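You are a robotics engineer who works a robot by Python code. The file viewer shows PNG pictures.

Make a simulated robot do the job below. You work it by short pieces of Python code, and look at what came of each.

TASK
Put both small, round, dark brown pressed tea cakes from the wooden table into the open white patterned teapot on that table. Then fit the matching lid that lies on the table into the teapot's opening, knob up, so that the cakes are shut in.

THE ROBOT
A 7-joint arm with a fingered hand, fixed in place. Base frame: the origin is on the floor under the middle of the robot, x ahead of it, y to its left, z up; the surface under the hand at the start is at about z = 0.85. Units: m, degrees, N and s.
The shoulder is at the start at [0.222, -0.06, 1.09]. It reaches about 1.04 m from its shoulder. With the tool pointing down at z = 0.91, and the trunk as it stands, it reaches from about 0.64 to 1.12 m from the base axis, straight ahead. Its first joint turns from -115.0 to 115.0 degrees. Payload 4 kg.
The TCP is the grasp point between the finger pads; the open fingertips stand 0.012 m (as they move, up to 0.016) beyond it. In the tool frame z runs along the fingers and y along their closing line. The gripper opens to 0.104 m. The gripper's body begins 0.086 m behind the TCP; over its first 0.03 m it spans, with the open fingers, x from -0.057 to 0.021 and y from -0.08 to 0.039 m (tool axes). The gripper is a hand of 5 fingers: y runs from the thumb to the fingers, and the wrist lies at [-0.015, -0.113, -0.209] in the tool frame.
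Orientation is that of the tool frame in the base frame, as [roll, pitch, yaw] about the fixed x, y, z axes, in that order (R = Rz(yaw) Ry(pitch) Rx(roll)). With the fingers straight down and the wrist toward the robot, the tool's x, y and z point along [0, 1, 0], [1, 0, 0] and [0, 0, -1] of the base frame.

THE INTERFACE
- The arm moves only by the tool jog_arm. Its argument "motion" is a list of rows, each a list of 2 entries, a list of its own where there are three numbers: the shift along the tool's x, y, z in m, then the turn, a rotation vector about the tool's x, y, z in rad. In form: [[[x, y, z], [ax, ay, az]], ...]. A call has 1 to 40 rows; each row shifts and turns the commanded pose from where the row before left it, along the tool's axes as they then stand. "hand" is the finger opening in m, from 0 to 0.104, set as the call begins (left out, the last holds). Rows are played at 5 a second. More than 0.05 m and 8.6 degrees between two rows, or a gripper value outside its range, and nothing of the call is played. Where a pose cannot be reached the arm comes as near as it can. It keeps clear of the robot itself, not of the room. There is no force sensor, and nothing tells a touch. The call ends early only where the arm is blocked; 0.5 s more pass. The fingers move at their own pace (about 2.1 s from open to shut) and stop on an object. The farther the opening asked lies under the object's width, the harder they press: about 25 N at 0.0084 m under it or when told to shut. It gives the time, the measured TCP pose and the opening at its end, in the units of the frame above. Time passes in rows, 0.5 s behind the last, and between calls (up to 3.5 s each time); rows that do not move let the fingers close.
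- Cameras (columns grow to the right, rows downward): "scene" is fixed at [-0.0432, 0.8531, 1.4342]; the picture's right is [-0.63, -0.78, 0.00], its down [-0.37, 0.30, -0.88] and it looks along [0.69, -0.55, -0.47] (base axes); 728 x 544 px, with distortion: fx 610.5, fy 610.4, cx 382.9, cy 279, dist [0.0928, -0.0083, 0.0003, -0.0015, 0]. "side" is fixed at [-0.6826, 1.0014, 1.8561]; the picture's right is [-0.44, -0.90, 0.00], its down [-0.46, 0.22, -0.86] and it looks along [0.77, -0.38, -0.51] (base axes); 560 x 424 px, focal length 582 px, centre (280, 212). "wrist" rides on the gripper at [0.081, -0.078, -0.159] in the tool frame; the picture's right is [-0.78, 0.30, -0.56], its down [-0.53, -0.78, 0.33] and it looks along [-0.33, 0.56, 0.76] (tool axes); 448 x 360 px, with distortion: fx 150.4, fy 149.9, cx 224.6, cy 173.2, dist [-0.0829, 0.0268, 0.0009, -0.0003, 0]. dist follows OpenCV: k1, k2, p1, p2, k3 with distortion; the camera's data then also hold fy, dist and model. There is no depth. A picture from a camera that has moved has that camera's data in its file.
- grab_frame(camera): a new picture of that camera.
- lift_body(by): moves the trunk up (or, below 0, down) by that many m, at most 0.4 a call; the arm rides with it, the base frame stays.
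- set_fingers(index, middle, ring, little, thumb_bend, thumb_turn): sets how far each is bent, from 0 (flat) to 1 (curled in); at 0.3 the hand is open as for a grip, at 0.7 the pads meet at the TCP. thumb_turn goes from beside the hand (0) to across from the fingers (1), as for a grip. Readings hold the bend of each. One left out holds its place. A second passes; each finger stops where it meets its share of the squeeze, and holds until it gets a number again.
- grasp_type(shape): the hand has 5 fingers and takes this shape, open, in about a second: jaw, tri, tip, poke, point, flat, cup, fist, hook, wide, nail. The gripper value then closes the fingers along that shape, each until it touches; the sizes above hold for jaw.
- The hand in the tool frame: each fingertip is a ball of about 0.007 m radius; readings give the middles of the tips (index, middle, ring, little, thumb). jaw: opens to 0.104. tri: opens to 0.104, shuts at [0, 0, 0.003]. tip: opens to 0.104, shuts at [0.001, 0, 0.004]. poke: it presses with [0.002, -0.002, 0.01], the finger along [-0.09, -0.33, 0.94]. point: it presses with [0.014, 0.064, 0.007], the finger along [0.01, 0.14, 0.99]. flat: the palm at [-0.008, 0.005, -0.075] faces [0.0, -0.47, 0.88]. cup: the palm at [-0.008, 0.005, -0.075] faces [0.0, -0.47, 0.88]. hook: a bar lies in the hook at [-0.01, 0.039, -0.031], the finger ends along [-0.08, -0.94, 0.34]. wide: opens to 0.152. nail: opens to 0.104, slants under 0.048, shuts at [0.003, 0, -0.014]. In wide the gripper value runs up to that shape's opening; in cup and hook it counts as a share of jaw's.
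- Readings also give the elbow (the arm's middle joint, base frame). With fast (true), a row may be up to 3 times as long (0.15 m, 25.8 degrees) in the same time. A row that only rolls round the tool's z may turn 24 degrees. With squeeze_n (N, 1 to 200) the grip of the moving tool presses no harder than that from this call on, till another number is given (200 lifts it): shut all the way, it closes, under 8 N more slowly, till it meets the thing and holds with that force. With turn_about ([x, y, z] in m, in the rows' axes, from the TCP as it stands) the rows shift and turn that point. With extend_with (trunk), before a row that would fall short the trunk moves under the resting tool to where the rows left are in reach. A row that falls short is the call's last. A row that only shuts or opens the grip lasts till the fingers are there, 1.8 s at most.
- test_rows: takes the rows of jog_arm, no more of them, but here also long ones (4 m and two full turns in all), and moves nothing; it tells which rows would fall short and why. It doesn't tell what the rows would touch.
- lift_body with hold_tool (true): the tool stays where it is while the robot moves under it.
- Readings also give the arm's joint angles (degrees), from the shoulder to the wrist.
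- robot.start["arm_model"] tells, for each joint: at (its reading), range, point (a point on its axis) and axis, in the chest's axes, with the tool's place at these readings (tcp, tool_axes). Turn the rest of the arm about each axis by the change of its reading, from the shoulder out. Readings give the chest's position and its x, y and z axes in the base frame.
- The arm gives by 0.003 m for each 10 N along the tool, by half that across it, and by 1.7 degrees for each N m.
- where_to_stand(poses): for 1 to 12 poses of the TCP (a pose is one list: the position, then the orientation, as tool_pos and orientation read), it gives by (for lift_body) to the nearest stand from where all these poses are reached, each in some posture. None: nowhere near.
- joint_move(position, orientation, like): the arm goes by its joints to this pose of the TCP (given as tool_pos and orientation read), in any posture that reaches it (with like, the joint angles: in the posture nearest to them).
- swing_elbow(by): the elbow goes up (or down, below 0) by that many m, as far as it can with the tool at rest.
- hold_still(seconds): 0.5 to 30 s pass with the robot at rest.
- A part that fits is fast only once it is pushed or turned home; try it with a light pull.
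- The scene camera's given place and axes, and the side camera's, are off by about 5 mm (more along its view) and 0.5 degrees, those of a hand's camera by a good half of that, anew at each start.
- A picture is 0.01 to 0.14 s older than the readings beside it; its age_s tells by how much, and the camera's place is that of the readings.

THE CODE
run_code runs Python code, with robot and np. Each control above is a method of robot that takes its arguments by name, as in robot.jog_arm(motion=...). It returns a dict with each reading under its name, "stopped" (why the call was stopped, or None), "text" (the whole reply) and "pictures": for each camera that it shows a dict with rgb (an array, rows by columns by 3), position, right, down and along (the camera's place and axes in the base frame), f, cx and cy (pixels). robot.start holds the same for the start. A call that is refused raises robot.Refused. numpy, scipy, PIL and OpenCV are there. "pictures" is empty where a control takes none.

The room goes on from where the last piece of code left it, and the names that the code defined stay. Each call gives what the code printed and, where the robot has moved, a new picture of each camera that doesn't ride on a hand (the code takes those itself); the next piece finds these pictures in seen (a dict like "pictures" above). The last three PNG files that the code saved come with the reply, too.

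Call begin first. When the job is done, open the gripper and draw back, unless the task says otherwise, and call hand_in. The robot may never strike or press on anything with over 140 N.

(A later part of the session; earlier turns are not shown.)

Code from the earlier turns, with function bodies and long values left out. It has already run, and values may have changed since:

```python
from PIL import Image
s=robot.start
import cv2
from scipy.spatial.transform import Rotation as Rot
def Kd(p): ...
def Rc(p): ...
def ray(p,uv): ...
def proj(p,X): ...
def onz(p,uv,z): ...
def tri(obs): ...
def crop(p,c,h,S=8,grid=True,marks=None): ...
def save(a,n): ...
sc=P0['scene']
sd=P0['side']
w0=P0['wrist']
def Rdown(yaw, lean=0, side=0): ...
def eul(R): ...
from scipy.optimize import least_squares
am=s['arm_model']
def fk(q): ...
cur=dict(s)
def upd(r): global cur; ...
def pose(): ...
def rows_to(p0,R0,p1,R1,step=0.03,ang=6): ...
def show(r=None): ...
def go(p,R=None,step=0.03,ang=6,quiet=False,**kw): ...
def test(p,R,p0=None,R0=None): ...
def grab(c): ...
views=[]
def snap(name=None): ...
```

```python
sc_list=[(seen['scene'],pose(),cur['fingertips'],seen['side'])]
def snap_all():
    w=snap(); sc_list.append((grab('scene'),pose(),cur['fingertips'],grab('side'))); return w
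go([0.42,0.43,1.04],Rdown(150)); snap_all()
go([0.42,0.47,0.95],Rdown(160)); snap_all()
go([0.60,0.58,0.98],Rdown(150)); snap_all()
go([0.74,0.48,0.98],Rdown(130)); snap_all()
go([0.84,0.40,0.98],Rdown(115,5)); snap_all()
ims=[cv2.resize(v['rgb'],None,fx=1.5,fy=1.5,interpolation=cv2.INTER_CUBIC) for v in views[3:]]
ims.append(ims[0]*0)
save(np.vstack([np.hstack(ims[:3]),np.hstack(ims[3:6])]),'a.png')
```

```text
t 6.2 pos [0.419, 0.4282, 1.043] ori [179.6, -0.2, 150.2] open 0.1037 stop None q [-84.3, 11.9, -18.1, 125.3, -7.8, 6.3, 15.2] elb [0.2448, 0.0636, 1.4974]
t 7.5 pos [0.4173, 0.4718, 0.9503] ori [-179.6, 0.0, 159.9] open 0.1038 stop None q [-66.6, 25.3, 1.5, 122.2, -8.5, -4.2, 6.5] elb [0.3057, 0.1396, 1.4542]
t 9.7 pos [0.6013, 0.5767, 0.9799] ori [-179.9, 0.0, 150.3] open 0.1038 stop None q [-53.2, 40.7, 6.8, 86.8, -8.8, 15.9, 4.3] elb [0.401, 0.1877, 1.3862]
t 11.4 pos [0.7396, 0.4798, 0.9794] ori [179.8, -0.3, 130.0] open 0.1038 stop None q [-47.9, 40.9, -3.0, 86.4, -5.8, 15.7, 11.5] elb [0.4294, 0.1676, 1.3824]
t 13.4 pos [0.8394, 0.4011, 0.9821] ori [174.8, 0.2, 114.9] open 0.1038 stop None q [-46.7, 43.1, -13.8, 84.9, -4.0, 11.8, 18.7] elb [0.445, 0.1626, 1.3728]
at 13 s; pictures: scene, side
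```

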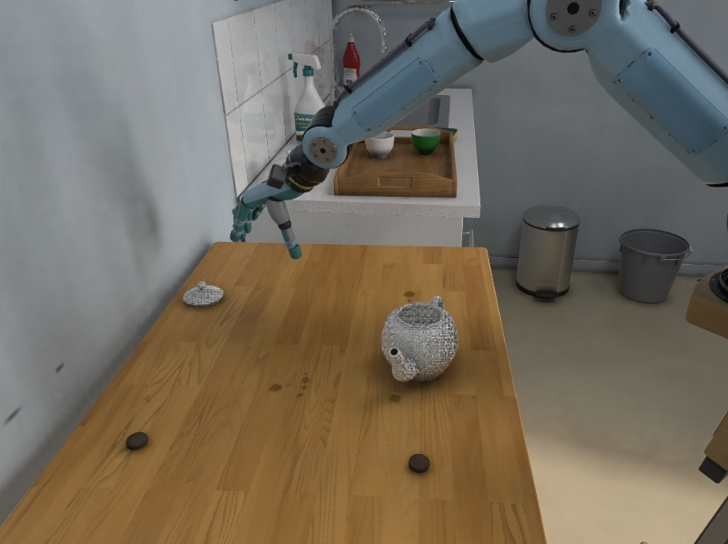

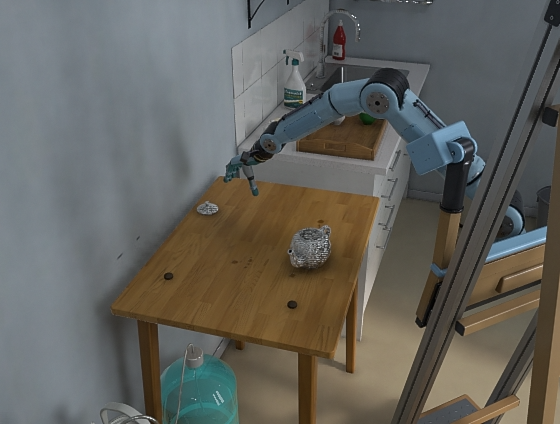

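View /workdir/runs/start0/a.png

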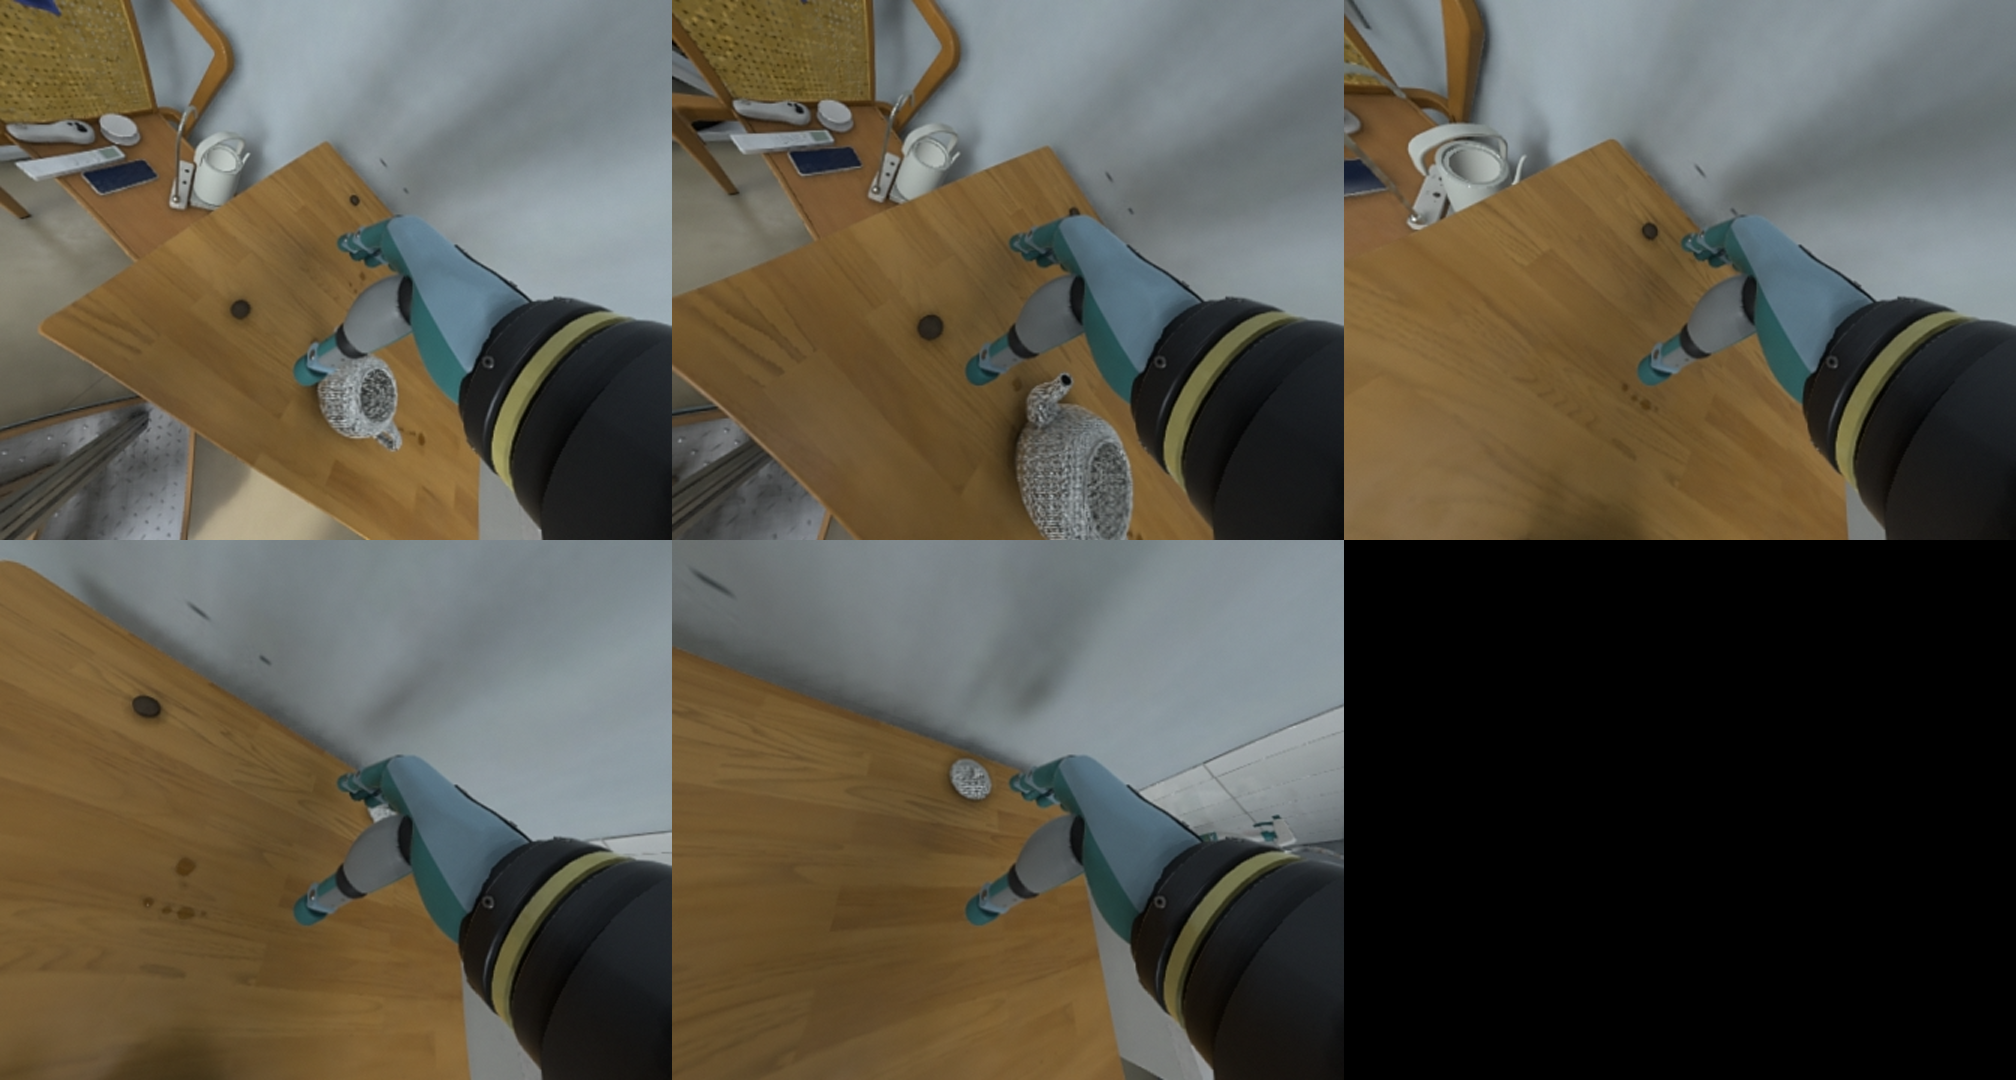

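```python
r=upd(robot.hold_still(seconds=0.5));show()
w=grab('wrist');print(w['position'],views[-1]['position'],w['along'],views[-1]['along'])
r=upd(robot.hold_still(seconds=1));show()
print(r['text'])
import os; print(os.listdir('.'))
```

```text
t 13.9 pos [0.8393, 0.4012, 0.9821] ori [174.8, 0.1, 115.0] open 0.1038 stop None q [-46.7, 43.1, -13.8, 84.9, -4.0, 11.8, 18.7] elb [0.445, 0.1626, 1.3728]
[0.7228 0.4369 1.1319] [0.7229 0.4368 1.132 ] [ 0.7048 -0.0409 -0.7082] [ 0.7048 -0.0411 -0.7082]
t 14.9 pos [0.8393, 0.4013, 0.9821] ori [174.8, 0.1, 115.0] open 0.1038 stop None q [-46.7, 43.1, -13.8, 84.9, -4.0, 11.8, 18.7] elb [0.445, 0.1626, 1.3728]
time_s: 14.9
tool_pos: [0.8393, 0.4013, 0.9821]
orientation: [174.8, 0.1, 115.0]
opening: 0.1038
shape: jaw
bend: [0.3, 0.3, 0.3, 0.3, 0.3, 0.97]
fingertips: [[0.0057, 0.0575, 0.0033], [-0.0114, 0.0593, 0.0041], [-0.0286, 0.0587, -0.0002], [-0.0432, 0.0568, -0.0195], [-0.0003, -0.0588, 0.0014]]
joint angles: [-46.7, 43.1, -13.8, 84.9, -4.0, 11.8, 18.7]
elbow: [0.445, 0.1626, 1.3728]
trunk travel left (down, up): [-0.625, 0.285]
chest position: [0.2228, -0.0001, 1.0892]
chest axes: [[1.0, 0.0, -0.001], [0.0, 1.0, -0.0006], [0.001, 0.0006, 1.0]]
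['now.json', '.link', 'w2.png', '.new', 'a.png', '.mark', 'sc.png', 'w.png', '.shown', 'printed.txt', 'pics', 'w1.png', 'b.png']
at 15 s; pictures: scene, side
```

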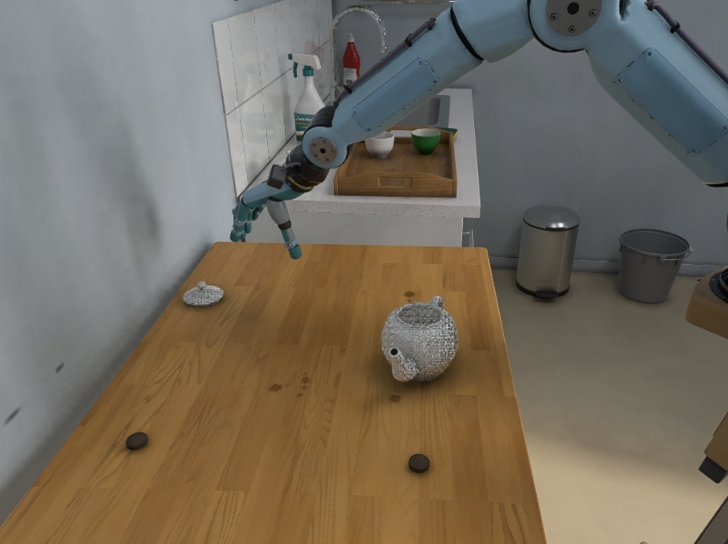

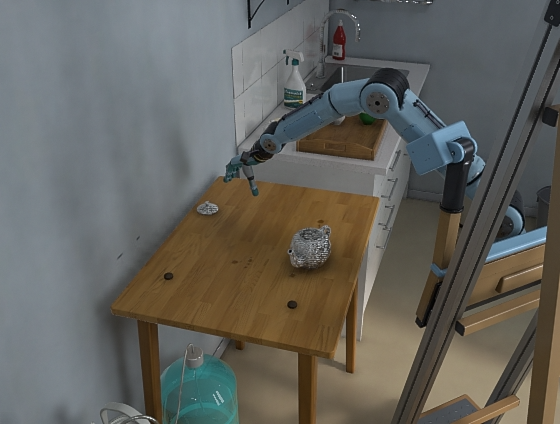

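```python
feat={'A':[0.390,0.444,0.853],'B':[0.662,0.708,0.853],'k1':[0.726,0.171,0.85],'k2':list(onz(sc,(276,387),0.85)),'k3':list(onz(sc,(396,398.5),0.85)),'sp':[0.505,0.392,0.934]}
def blob(p,uv,h,frac=0.5):
    g=p['rgb'].astype(float)@[0.5,0.4,0.1]
    S=4
    x0=int(round(uv[0]))-h;y0=int(round(uv[1]))-h
    if x0<0 or y0<0 or x0+2*h+1>g.shape[1] or y0+2*h+1>g.shape[0]: return None
    c=cv2.resize(g[y0:y0+2*h+1,x0:x0+2*h+1],None,fx=S,fy=S,interpolation=cv2.INTER_CUBIC)
    cs=cv2.GaussianBlur(c,(0,0),3)
    m=np.ones_like(cs)*1e3; k=int(h*S*0.45); m[k:-k,k:-k]=0
    iy,ix=np.unravel_index(np.argmin(cs+m),cs.shape)
    bg=np.median(np.r_[c[0],c[-1],c[:,0],c[:,-1]])
    th=cs[iy,ix]+(bg-cs[iy,ix])*frac
    n,lab=cv2.connectedComponents((c<th).astype(np.uint8))
    ys,xs=np.nonzero(lab==lab[iy,ix])
    return np.array([x0+(xs.mean()+.5)/S-.5,y0+(ys.mean()+.5)/S-.5])
cams=[sc,sd]+views
obs={}
tiles=[]
for n,X in feat.items():
    row=[]
    for i,p in enumerate(cams):
        t=np.zeros((140,140,3),np.uint8)
        if (np.array(X)-p['position'])@p['along']>0.05:
            uv=proj(p,X)[0]
            h={'A':16,'B':16}.get(n,9 if n!='sp' else 7)
            if abs(uv).max()<2000:
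                b=blob(p,uv,h,0.4 if n in 'AB' else 0.5)
                if b is not None:
                    obs[(n,i)]=b; t=crop(p,b,14,5,False,[b])
        cv2.putText(t,f'{n},{i}',(2,12),0,0.45,(255,255,0),1);row.append(t)
    tiles.append(np.hstack(row))
save(np.vstack(tiles),'a.png')
```

```text
at 15 s; pictures: a.png
```

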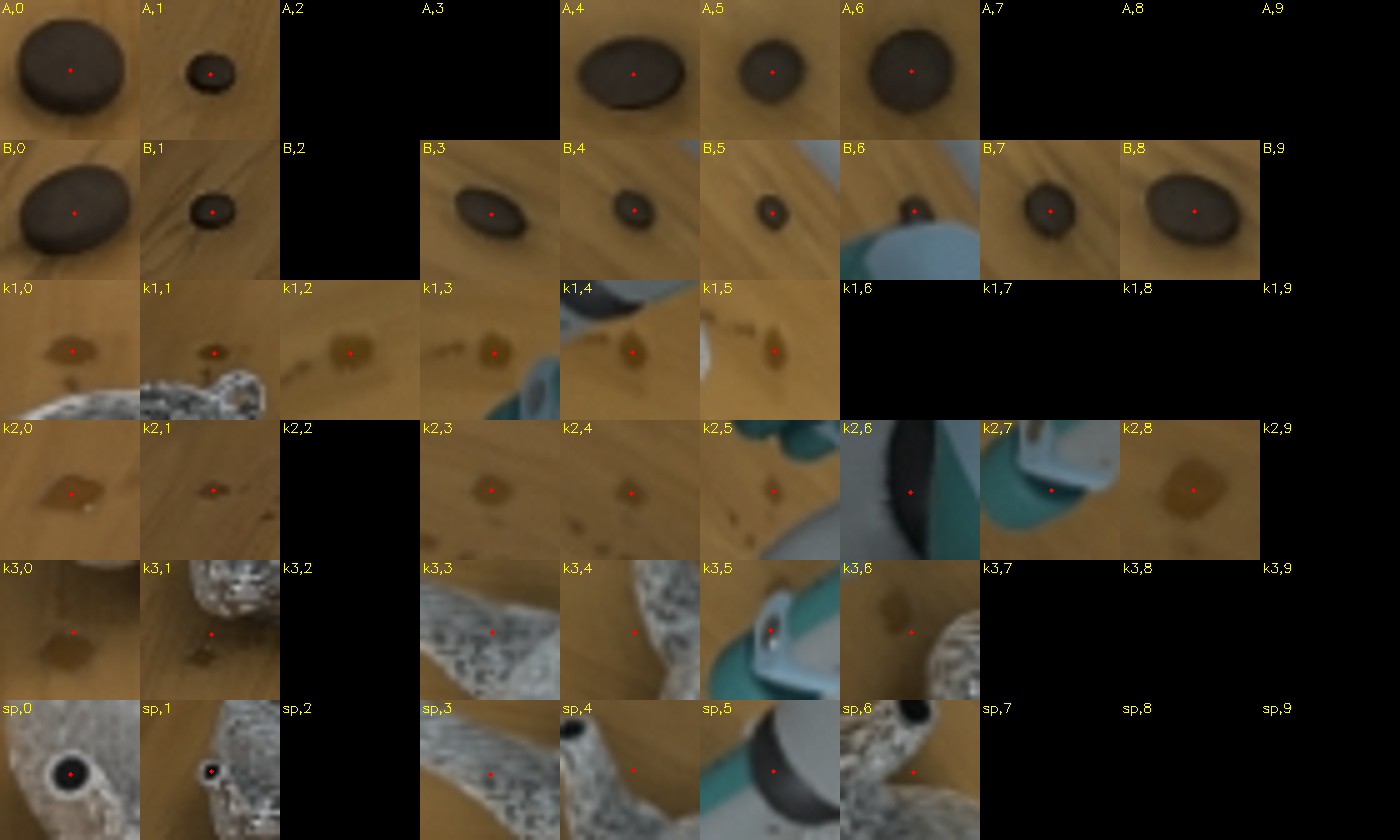

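```python
for k in [('B',6),('k2',6),('k2',7),('sp',3),('sp',4),('sp',5),('sp',6)]+[('k3',i) for i in range(10)]: obs.pop(k,None)
feat.pop('k3',None)
def darkc(p,uv,h=5,th=45):
    g=p['rgb'].astype(float).mean(2);S=4
    x0=int(round(uv[0]))-h;y0=int(round(uv[1]))-h
    c=cv2.resize(g[y0:y0+2*h+1,x0:x0+2*h+1],None,fx=S,fy=S,interpolation=cv2.INTER_CUBIC)
    n,lab=cv2.connectedComponents((c<th).astype(np.uint8));ys,xs=np.nonzero(lab==lab[c.shape[0]//2,c.shape[1]//2])
    return np.array([x0+(xs.mean()+.5)/S-.5,y0+(ys.mean()+.5)/S-.5])
for i,uv in [(3,(34.3,192)),(4,(139,176.7)),(6,(262.5,253.7))]:
    obs[('sp',i)]=darkc(cams[i],uv,7,55);print(obs[('sp',i)])
def corr(p,d):
    R=Rc(p);R2=R@Rot.from_rotvec(d[3:6]).as_matrix()
    q=dict(p);q['position']=np.array(p['position'])+R@d[:3];q['right'],q['down'],q['along']=R2.T
    return q
names=list(feat)
def camtype(i): return min(i,2)
def res(x,extra=None):
    D=x[:18].reshape(3,6);X=dict(zip(names,x[18:].reshape(-1,3)))
    r=[]
    for (n,i),uv in obs.items():
        r+=list((proj(corr(cams[i],D[camtype(i)]),X[n])[0]-uv)/0.35)
    sig=np.array([[.005,.005,.008]+[.008]*3]*2+[[.003]*3+[.005]*3])
    r+=list((D/sig).ravel())
    r+=[(X['k1'][2]-X['k2'][2])/0.0005,(X['A'][2]-X['B'][2])/0.0005]
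    return np.array(r)
x0=np.r_[np.zeros(18),np.array([feat[n] for n in names]).ravel()]
sol=least_squares(res,x0,loss='soft_l1')
D=sol.x[:18].reshape(3,6);print(D.round(4))
cov=np.linalg.inv(sol.jac.T@sol.jac);sd_=np.sqrt(np.diag(cov))
for j,n in enumerate(names): print(n,sol.x[18+3*j:21+3*j].round(4),sd_[18+3*j:21+3*j].round(4))
rr=res(sol.x)
print({k:(rr[2*j:2*j+2]*.35).round(1).tolist() for j,k in enumerate(obs)})
tiles=[]
for scp,(p,R),tips,sdp in sc_list:
    T=p+R.apply(np.array(tips)); c=corr(scp,D[0]);uv=proj(c,T)
    tiles.append(np.vstack([crop(scp,uv[4],20,6,True,[uv[4]]),crop(scp,uv[0],20,6,True,uv[:3])]))
save(np.hstack(tiles),'a.png')
```

```text
[ 34.24933511 191.41223404]
[138.73897059 176.43504902]
[262.19936399 253.01149706]
[[ 0.0009 -0.001   0.013  -0.0046  0.0005  0.0048]
 [-0.002   0.     -0.0025  0.0012 -0.0001  0.004 ]
 [ 0.0014  0.0035 -0.0003 -0.0065  0.0043 -0.0049]]
A [0.386  0.4496 0.8523] [0.0013 0.002  0.003 ]
B [0.6537 0.7082 0.8522] [0.0017 0.0025 0.003 ]
k1 [0.7246 0.1696 0.8482] [0.0017 0.0017 0.0032]
k2 [0.64   0.511  0.8482] [0.0015 0.0021 0.0031]
sp [0.4934 0.4014 0.9439] [0.0013 0.0019 0.0029]
{('A', 0): [0.0, -0.1], ('A', 1): [-0.0, 0.0], ('A', 4): [0.3, 0.3], ('A', 5): [-0.2, -0.0], ('A', 6): [-0.2, -0.4], ('B', 0): [0.0, -0.0], ('B', 1): [0.0, -0.0], ('B', 3): [0.1, -0.2], ('B', 4): [-0.0, 0.1], ('B', 5): [-0.1, -0.0], ('B', 7): [0.4, -0.2], ('B', 8): [-0.2, 0.1], ('k1', 0): [0.0, 0.1], ('k1', 1): [0.2, -0.0], ('k1', 2): [-0.5, -0.4], ('k1', 3): [0.2, 0.1], ('k1', 4): [0.1, 0.3], ('k1', 5): [-0.1, -0.1], ('k2', 0): [-0.1, -0.0], ('k2', 1): [-0.1, -0.0], ('k2', 3): [0.0, -0.1], ('k2', 4): [0.1, 0.3], ('k2', 5): [0.1, 0.1], ('k2', 8): [-0.2, 0.0], ('sp', 0): [0.1, 0.1], ('sp', 1): [-0.1, 0.0], ('sp', 3): [0.0, -0.0], ('sp', 4): [-0.1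, 0.5], ('sp', 6): [0.2, -0.1]}
at 15 s; pictures: a.png
```

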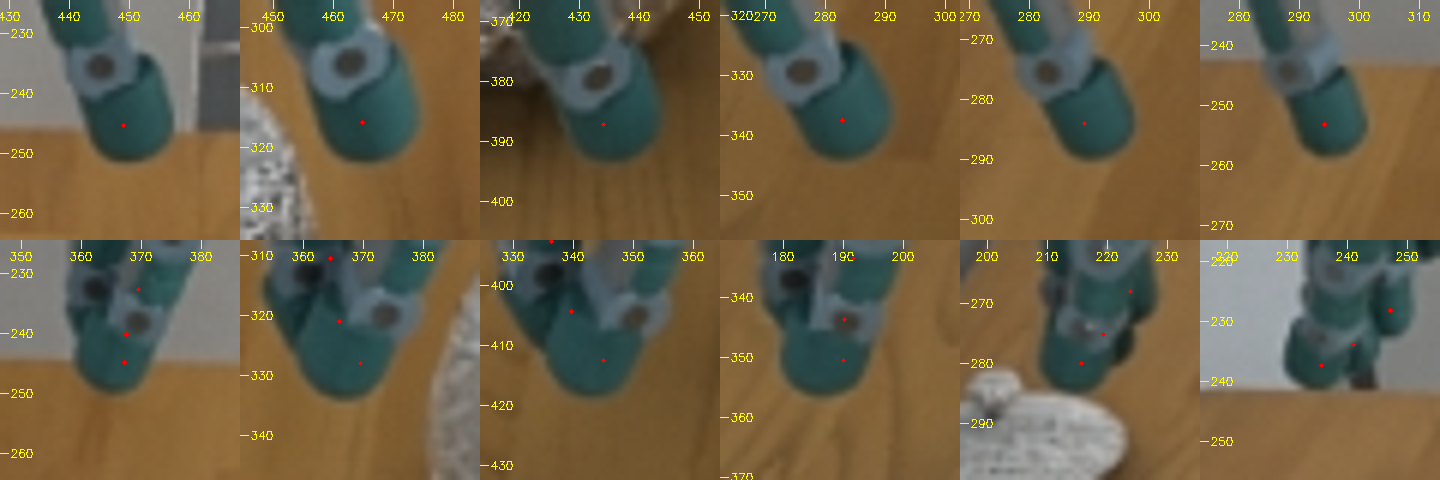

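```python
def C(p,kind): return corr(p,D[{'scene':0,'side':1,'wrist':2}[kind]])
def circ(c,r,n=36): 
    a=np.linspace(0,2*np.pi,n,endpoint=False);return np.c_[c[0]+r*np.cos(a),c[1]+r*np.sin(a),np.full(n,c[2])]
ccs=[corr(p,D[camtype(i)]) for i,p in enumerate(cams)]
X,e=tri([(ccs[0],(420,314.5)),(ccs[1],(310.5,233.7)),(ccs[3],(306/3-.33,670/3-.33)),(ccs[4],(541/3-.33,659/3-.33))]);print(X,e)
def ov(cs,c,rs,h=40,S=6):
    out=[]
    for p in cs:
        m=np.vstack([proj(p,circ(c,r,24)) for r in rs])
        out.append(crop(p,proj(p,c)[0],h,S,True,m))
    return out
t=ov([ccs[i] for i in (0,3,4,5,6,1)],X,[0.031])
save(np.vstack([np.hstack(t[:3]),np.hstack(t[3:])]),'a.png')
```

```text
[0.54020788 0.31027137 0.9458807 ] [array([ 0.3, -0.4]), array([0.1, 0.2]), array([ 0.2, -0.3]), array([-0. , -0.3])]
at 15 s; pictures: a.png
```

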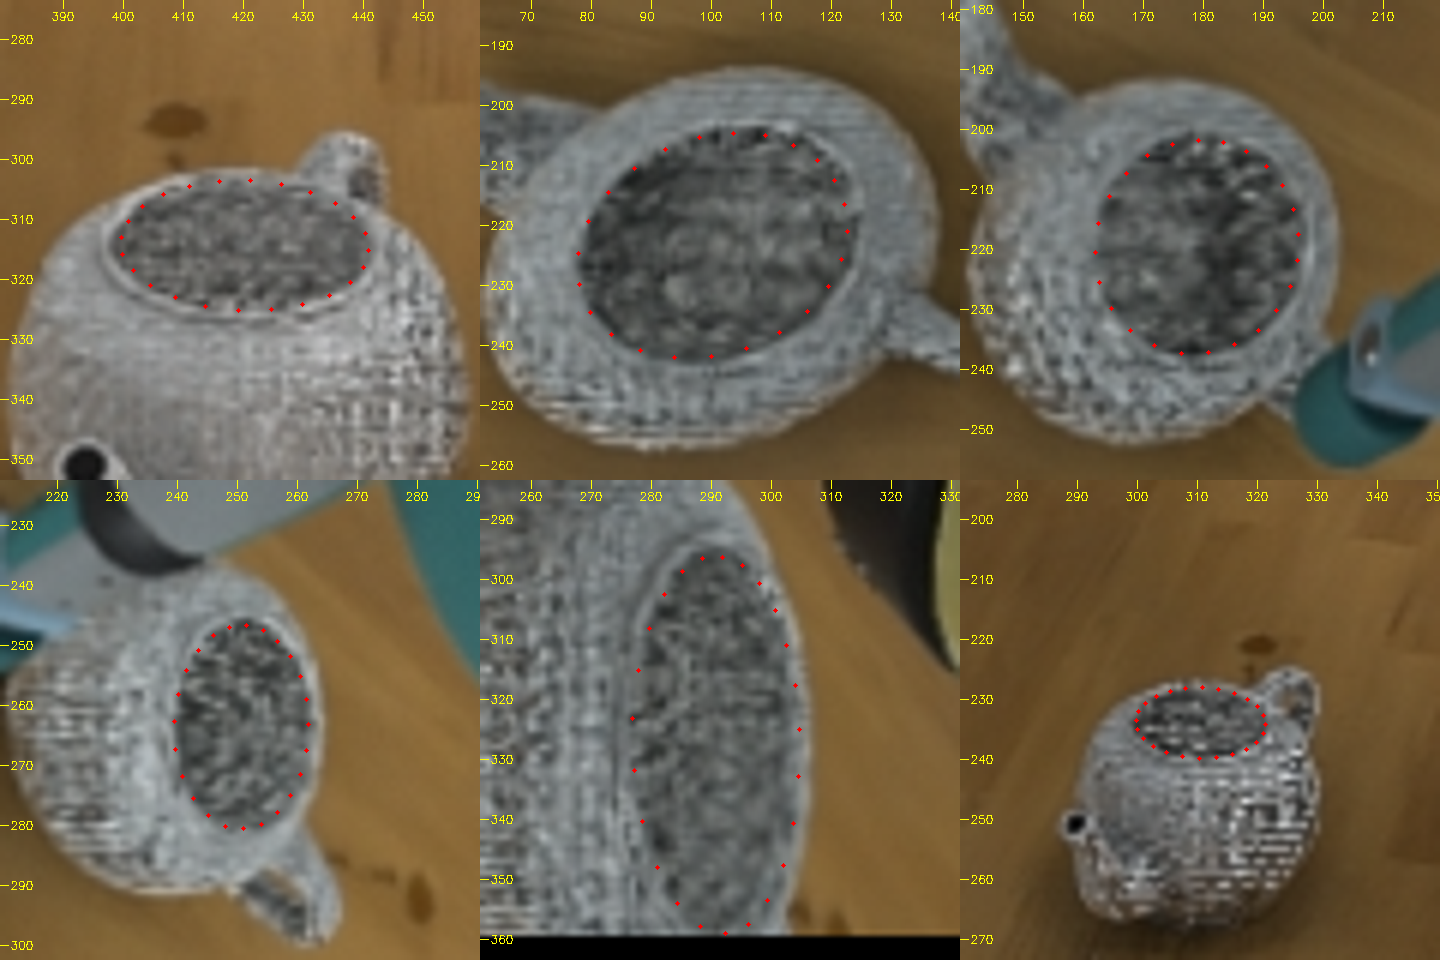

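```python
POT=np.array([0.5403,0.3103,0.946])
FX={n:sol.x[18+3*j:21+3*j] for j,n in enumerate(names)}
go([0.66,0.50,1.03],Rdown(140))
go([0.40,0.46,1.03],Rdown(150))
go([0.386,0.4496,0.95],Rdown(155))
Z=[[[0,0,0],[0,0,0]]]
def hand(o,n=3,**kw):
    r=upd(robot.jog_arm(motion=Z*n,hand=o,**kw));return r
tiles=[]
for sh in ('tri','tip','nail'):
    r=upd(robot.grasp_type(shape=sh))
    for o in (0.05,0.038,0.028,0.014):
        r=hand(o)
        print(sh,o,r['opening'],r['fingertips'],r['bend'])
        if o in(0.038,0.014):
            p=grab('scene');tiles.append(crop(p,proj(C(p,'scene'),pose()[0]+[0,0,0.02])[0],55,4))
save(np.vstack([np.hstack(tiles[0::2]),np.hstack(tiles[1::2])]),'a.png')
```

```text
t 17.1 pos [0.6616, 0.5006, 1.0293] ori [-180.0, 0.1, 139.6] open 0.1038 stop None q [-49.3, 33.3, 2.4, 91.7, -6.9, 18.1, 7.1] elb [0.3936, 0.1429, 1.4217]
t 19.3 pos [0.3994, 0.4593, 1.0298] ori [180.0, 0.0, 150.0] open 0.1038 stop None q [-89.4, 15.9, -19.9, 122.2, -15.7, 6.7, 27.0] elb [0.2381, 0.0938, 1.4883]
t 20.5 pos [0.3857, 0.449, 0.9493] ori [-179.9, 0.0, 155.2] open 0.1038 stop None q [-86.7, 23.4, -17.2, 127.8, -15.9, -7.2, 24.4] elb [0.2443, 0.1435, 1.465]
tri 0.05 0.0492 [[0.0086, 0.0326, 0.0038], [-0.0095, 0.0326, 0.0039], [-0.0245, -0.0066, -0.0548], [-0.0374, -0.0086, -0.0622], [-0.0007, -0.0335, 0.003]] [0.51, 0.51, 0.95, 0.96, 0.52, 1.0]
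tri 0.038 0.0362 [[0.0083, 0.0263, 0.004], [-0.0087, 0.0259, 0.0038], [-0.0245, -0.0066, -0.0548], [-0.0365, -0.0082, -0.062], [-0.0003, -0.0257, 0.0026]] [0.56, 0.55, 0.95, 0.96, 0.56, 1.0]
tri 0.028 0.0291 [[0.0089, 0.0213, 0.0036], [-0.0088, 0.0213, 0.0043], [-0.0245, -0.0066, -0.0548], [-0.0365, -0.0082, -0.062], [0.0003, -0.0218, 0.0023]] [0.59, 0.59, 0.95, 0.96, 0.59, 1.0]
tri 0.014 0.0115 [[0.0079, 0.0138, 0.0045], [-0.0089, 0.0132, 0.0037], [-0.0245, -0.0066, -0.0548], [-0.0365, -0.0082, -0.062], [0.0002, -0.0147, 0.0032]] [0.64, 0.65, 0.95, 0.96, 0.65, 1.0]
tip 0.05 0.0488 [[-0.0005, 0.0323, 0.0035], [-0.0086, -0.0047, -0.0476], [-0.0245, -0.0066, -0.0548], [-0.0357, -0.0073, -0.0612], [-0.0002, -0.0337, 0.0032]] [0.5, 0.93, 0.95, 0.96, 0.51, 1.0]
tip 0.038 0.0391 [[0.0002, 0.0255, 0.0044], [-0.0086, -0.0047, -0.0476], [-0.0245, -0.0066, -0.0548], [-0.037, -0.008, -0.0624], [0.0003, -0.0273, 0.0036]] [0.55, 0.93, 0.95, 0.96, 0.55, 1.0]
tip 0.028 0.0279 [[0.0002, 0.021, 0.0043], [-0.0086, -0.0047, -0.0476], [-0.0245, -0.0066, -0.0548], [-0.0356, -0.0082, -0.0619], [-0.0003, -0.0217, 0.0027]] [0.59, 0.93, 0.95, 0.96, 0.59, 1.0]
tip 0.014 0.0128 [[0.0011, 0.0114, 0.0035], [-0.0095, -0.004, -0.048], [-0.0249, -0.0065, -0.0557], [-0.0356, -0.0082, -0.0619], [-0.0006, -0.0132, 0.0025]] [0.66, 0.93, 0.95, 0.97, 0.65, 1.0]
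nail 0.05 0.0499 [[0.0014, 0.0319, -0.0125], [-0.0098, -0.0042, -0.047], [-0.0249, -0.0068, -0.0548], [-0.0368, -0.0083, -0.062], [0.0008, -0.0334, -0.0135]] [0.58, 0.93, 0.95, 0.96, 0.38, 1.0]
nail 0.038 0.0379 [[0.0021, 0.0255, -0.0142], [-0.0098, -0.0042, -0.047], [-0.0249, -0.0068, -0.0548], [-0.036, -0.0082, -0.0623], [0.0017, -0.0276, -0.0145]] [0.65, 0.93, 0.95, 0.96, 0.44, 1.0]
nail 0.028 0.0279 [[0.0022, 0.0208, -0.0117], [-0.0098, -0.0042, -0.047], [-0.0249, -0.0068, -0.0548], [-0.036, -0.0082, -0.0623], [0.0022, -0.0217, -0.014]] [0.71, 0.93, 0.95, 0.96, 0.5, 1.0]
nail 0.014 0.0142 [[0.0034, 0.0141, -0.0127], [-0.0098, -0.0042, -0.047], [-0.0249, -0.0068, -0.0548], [-0.0359, -0.0081, -0.0608], [0.0036, -0.0155, -0.0151]] [0.73, 0.93, 0.95, 0.96, 0.5, 1.0]
at 41 s; pictures: scene, side, a.png
```

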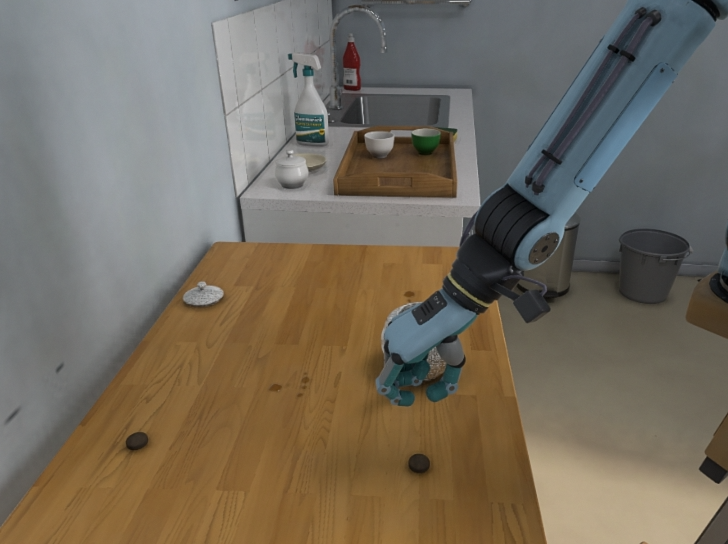

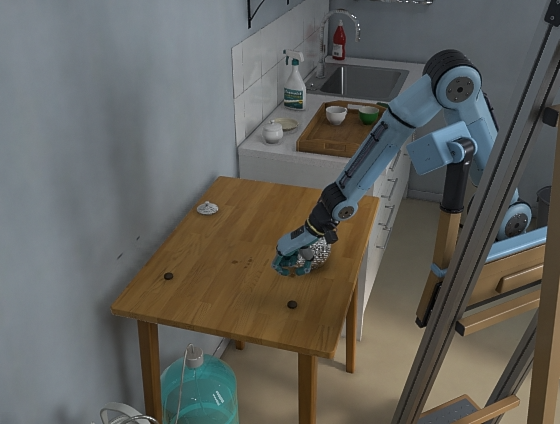

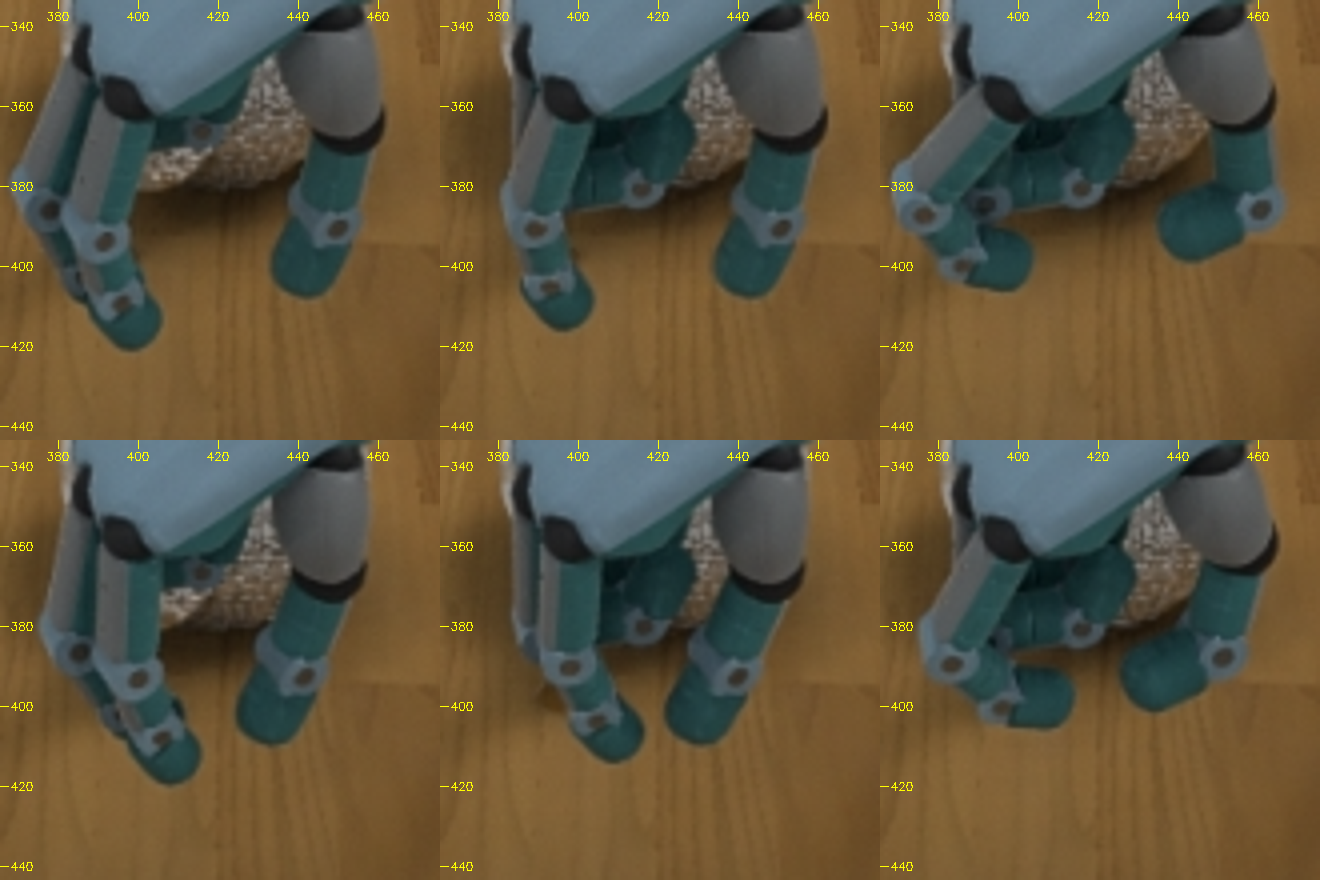

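```python
r=upd(robot.grasp_type(shape='tri')); hand(0.046)
A=FX['A']
go([A[0],A[1],0.885],Rdown(155),step=0.015)
def tipsW(): 
    p,R=pose();return p+R.apply(np.array(cur['fingertips']))
def look(name='a.png',c=None,hs=45,hw=45,extra=None):
    p=grab('scene');w=snap();T=tipsW();c=pose()[0] if c is None else c
    M=T[[0,1,4]] if extra is None else np.vstack([T[[0,1,4]],extra])
    cp,cw=C(p,'scene'),C(w,'wrist')
    a=crop(p,proj(cp,c)[0],hs,int(720/2/hs),True,proj(cp,M));b=crop(w,proj(cw,c)[0],hw,int(720/2/hw),True,proj(cw,M))
    save(np.hstack([a,b]),name);return p,w
p,w=look(c=A+[0,0,0.015],extra=A[None])
print(tipsW().round(4))
```

```text
t 46.4 pos [0.3852, 0.4506, 0.8847] ori [179.8, 0.2, 155.2] open 0.0462 stop None q [-83.5, 31.6, -13.4, 128.7, -4.8, -16.6, 14.2] elb [0.2611, 0.1905, 1.43]
[[0.3898 0.482  0.8803]
 [0.4055 0.4749 0.8813]
 [0.4047 0.4339 0.9406]
 [0.4138 0.4281 0.9477]
 [0.372  0.422  0.8814]]
at 46 s; pictures: scene, side, a.png
```

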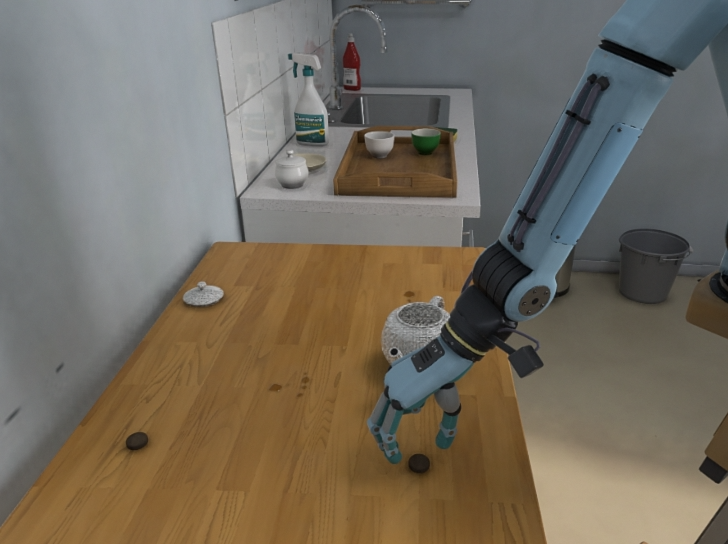

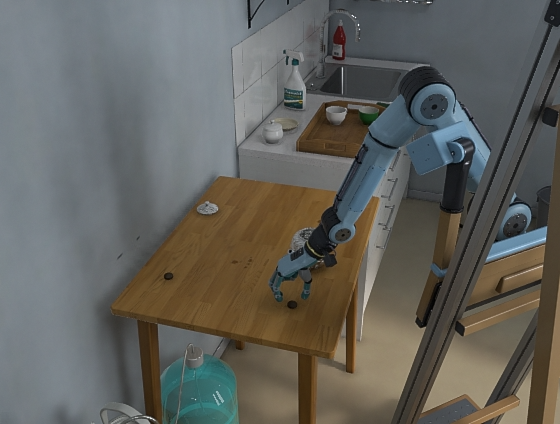

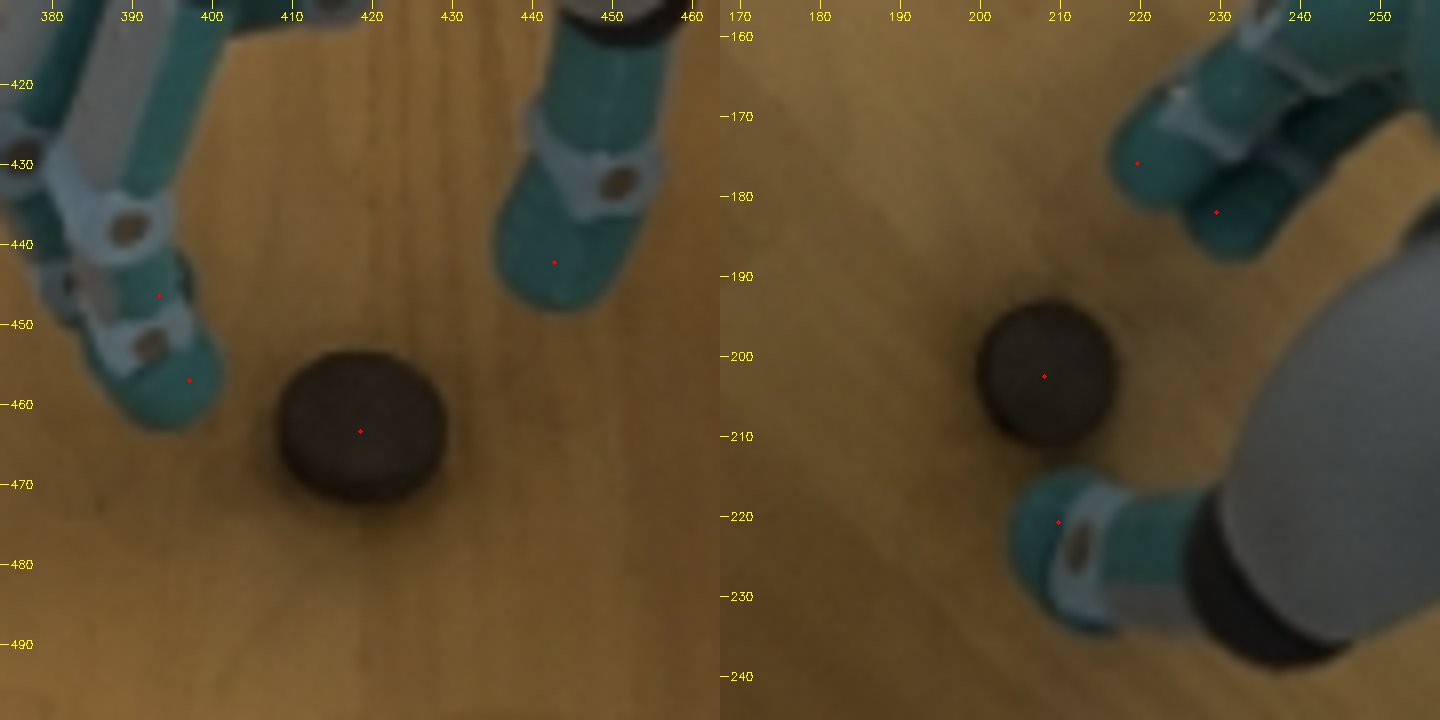

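```python
def rel(dw,n=1,**kw):
    p,R=pose();v=R.inv().apply(np.array(dw,float)/n)
    r=upd(robot.jog_arm(motion=[[list(map(float,v)),[0,0,0]]]*n,**kw));return r
go([A[0]+0.0003,A[1]-0.001,0.868],Rdown(155),step=0.008)
for i in range(4):
    r=rel([0,0,-0.002]);print(r['tool_pos'],r['orientation'],r['opening'],r['stopped'],[r['fingertips'][k] for k in (0,1,4)],r['chest position'])
p,w=look(c=A+[0,0,0.01],extra=A[None])
```

```text
t 47.7 pos [0.3859, 0.4487, 0.868] ori [-179.9, -0.4, 154.9] open 0.0462 stop None q [-80.5, 33.6, -10.3, 128.8, -2.2, -18.6, 11.2] elb [0.2725, 0.2044, 1.421]
[0.3866, 0.4473, 0.8663] [-179.8, -0.3, 155.0] 0.0462 None [[0.009, 0.0304, 0.0045], [-0.0082, 0.0305, 0.0035], [0.0, -0.0315, 0.0032]] [0.2224, -0.0, 1.0895]
[0.3881, 0.449, 0.8635] [-179.9, -0.3, 155.0] 0.0462 None [[0.009, 0.0304, 0.0045], [-0.0082, 0.0305, 0.0035], [0.0, -0.0315, 0.0032]] [0.2224, -0.0, 1.0895]
[0.3875, 0.4479, 0.8627] [-179.9, -0.3, 155.0] 0.0462 None [[0.009, 0.0304, 0.0045], [-0.0082, 0.0305, 0.0035], [0.0, -0.0315, 0.0032]] [0.2224, -0.0, 1.0895]
[0.3875, 0.448, 0.8626] [180.0, -0.4, 155.0] 0.0463 None [[0.009, 0.0304, 0.0045], [-0.0082, 0.0305, 0.0035], [0.0, -0.0315, 0.0032]] [0.2223, -0.0001, 1.0896]
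at 50 s; pictures: scene, side, a.png
```

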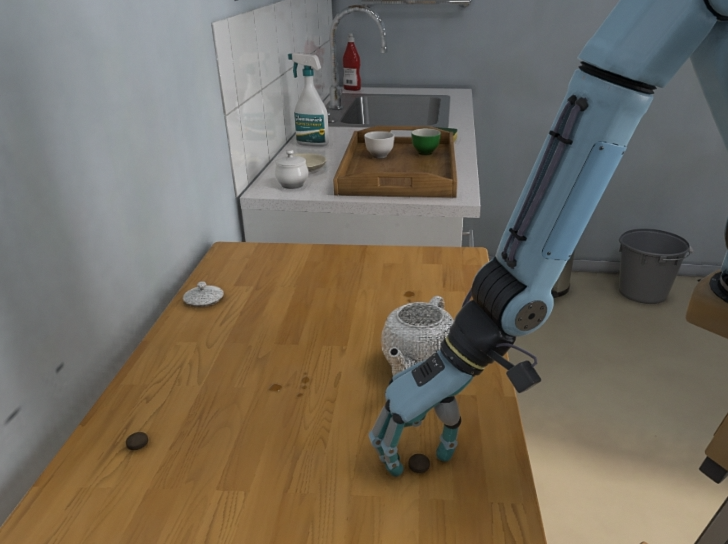

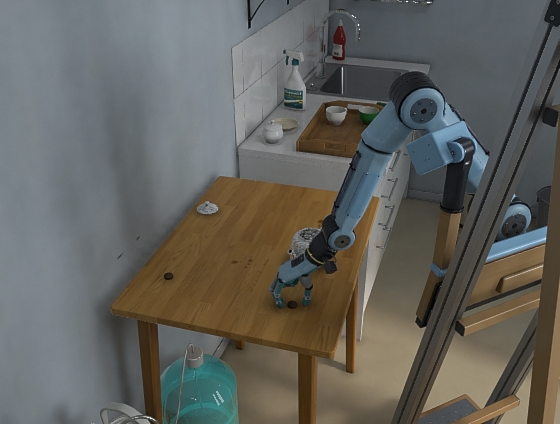

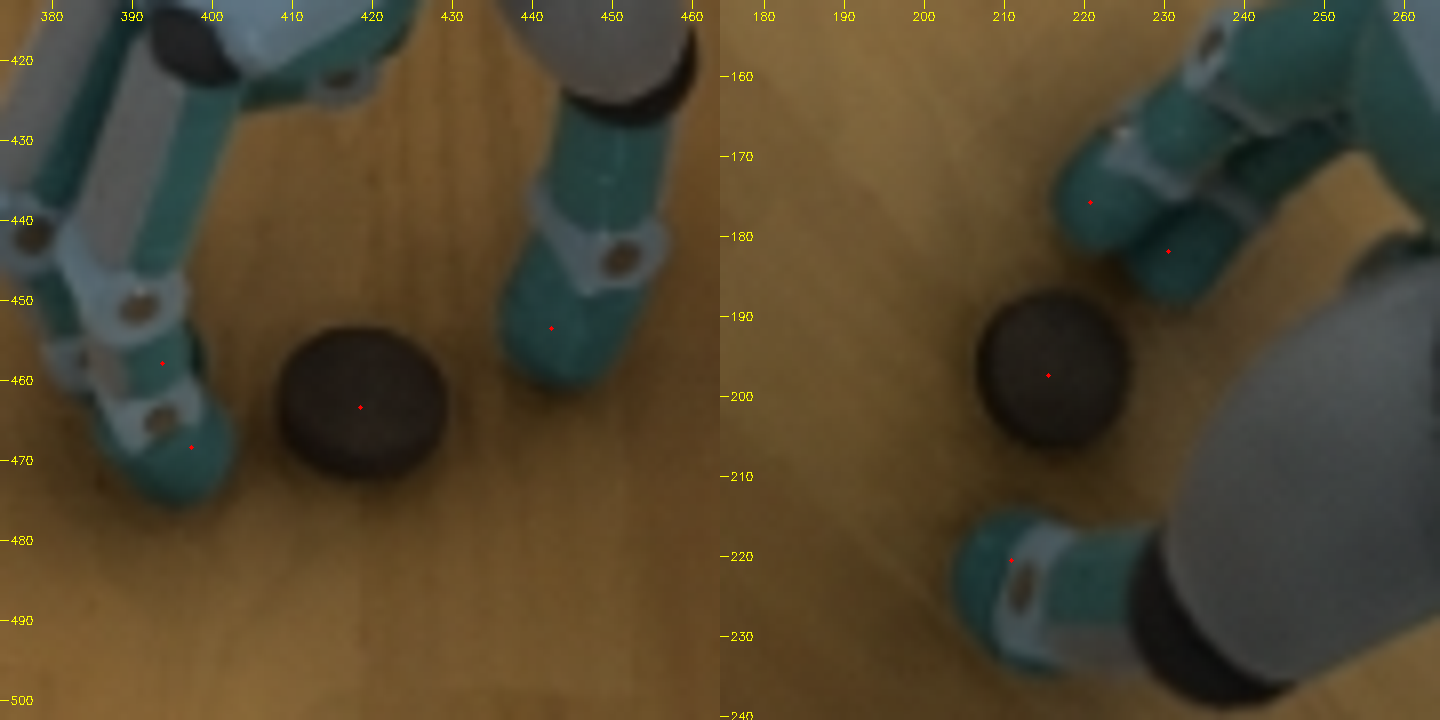

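```python
r=rel([-0.001,0.0008,0.0024]);show()
r=hand(0.0,n=6,squeeze_n=8);show();print(r['fingertips'])
r=upd(robot.hold_still(seconds=0.5));show();print(r['fingertips'])
p,w=look(c=A+[0,0,0.01],extra=A[None])
```

```text
t 50.6 pos [0.3869, 0.4476, 0.8622] ori [-180.0, -0.3, 155.1] open 0.0464 stop None q [-80.4, 34.4, -10.2, 128.9, -2.1, -19.5, 11.1] elb [0.2735, 0.207, 1.4208]
t 52.7 pos [0.3863, 0.4472, 0.8625] ori [-180.0, -0.3, 155.1] open 0.0158 stop None q [-80.5, 34.3, -10.2, 128.9, -2.0, -19.5, 11.1] elb [0.2733, 0.2063, 1.4174]
[[0.0091, 0.0149, 0.0044], [-0.0086, 0.0129, 0.004], [-0.0256, -0.0073, -0.0589], [-0.0361, -0.0081, -0.0653], [0.0001, -0.0186, 0.0027]]
t 53.2 pos [0.3863, 0.4474, 0.8623] ori [-180.0, -0.3, 155.1] open 0.0163 stop None q [-80.5, 34.3, -10.2, 128.9, -2.0, -19.5, 11.1] elb [0.2728, 0.2076, 1.4188]
[[0.0093, 0.0152, 0.0036], [-0.0086, 0.0129, 0.004], [-0.0245, -0.0068, -0.0633], [-0.0355, -0.0081, -0.0673], [0.0001, -0.0186, 0.0027]]
at 53 s; pictures: scene, side, a.png
```

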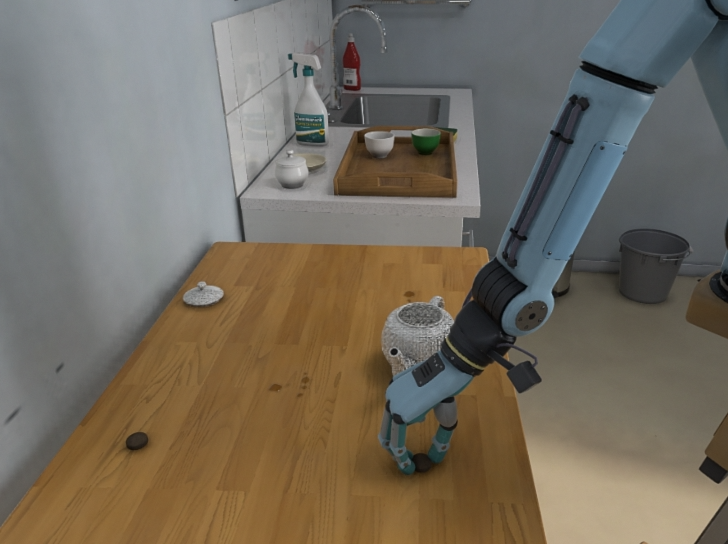

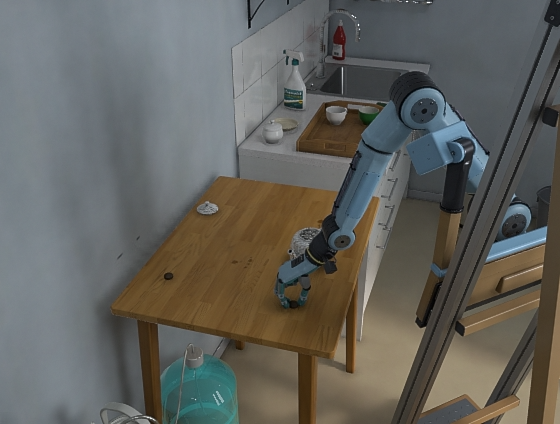

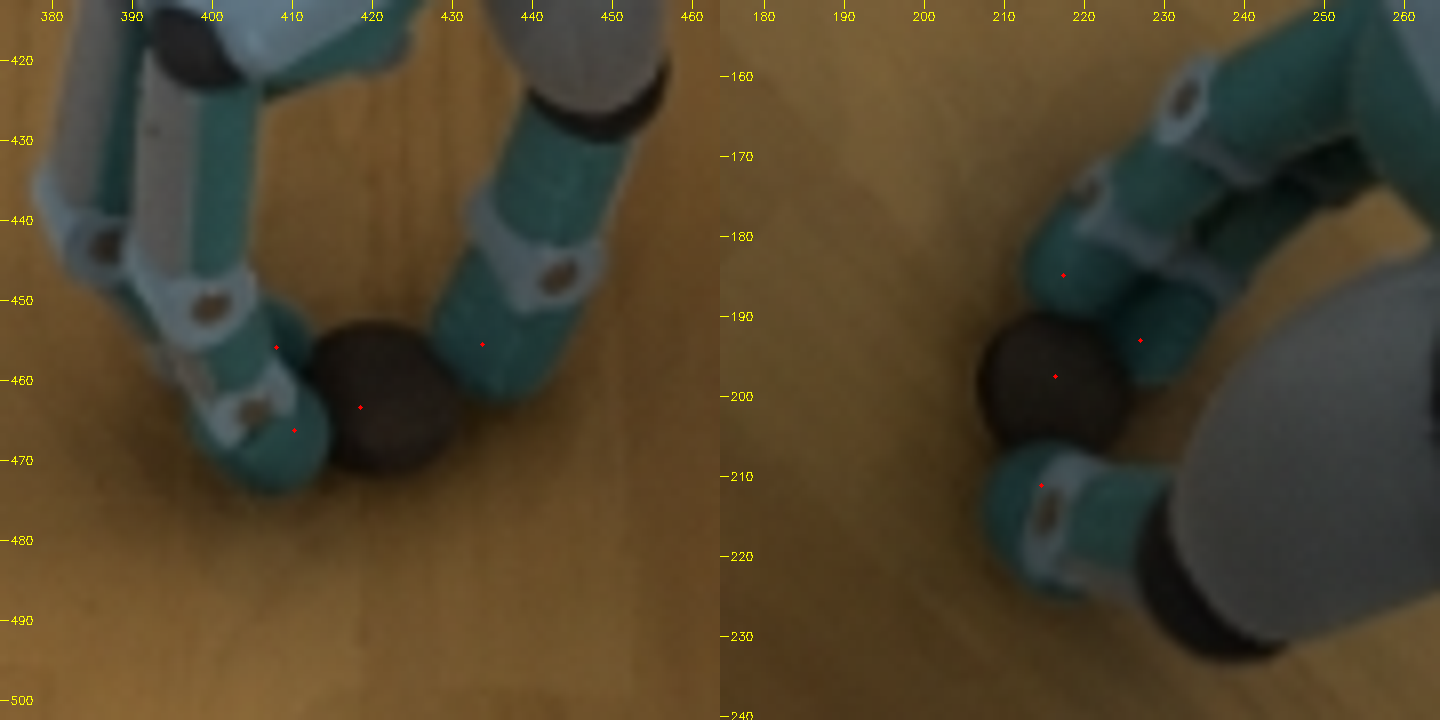

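```python
r=rel([0,0,0.02],5);show();print(r['fingertips'])
p,w=look(c=A+[0,0,0.02],extra=A[None])
```

```text
t 54.8 pos [0.3865, 0.4478, 0.8833] ori [-180.0, -0.3, 155.2] open 0.0039 stop None q [-80.8, 31.5, -10.5, 129.0, -2.0, -16.7, 10.7] elb [0.2699, 0.1899, 1.4311]
[[0.0093, 0.0091, 0.0048], [-0.0087, 0.008, 0.0039], [-0.0247, -0.0075, -0.0563], [-0.0361, -0.0076, -0.0626], [-0.0001, -0.0111, 0.0038]]
at 55 s; pictures: scene, side, a.png
```

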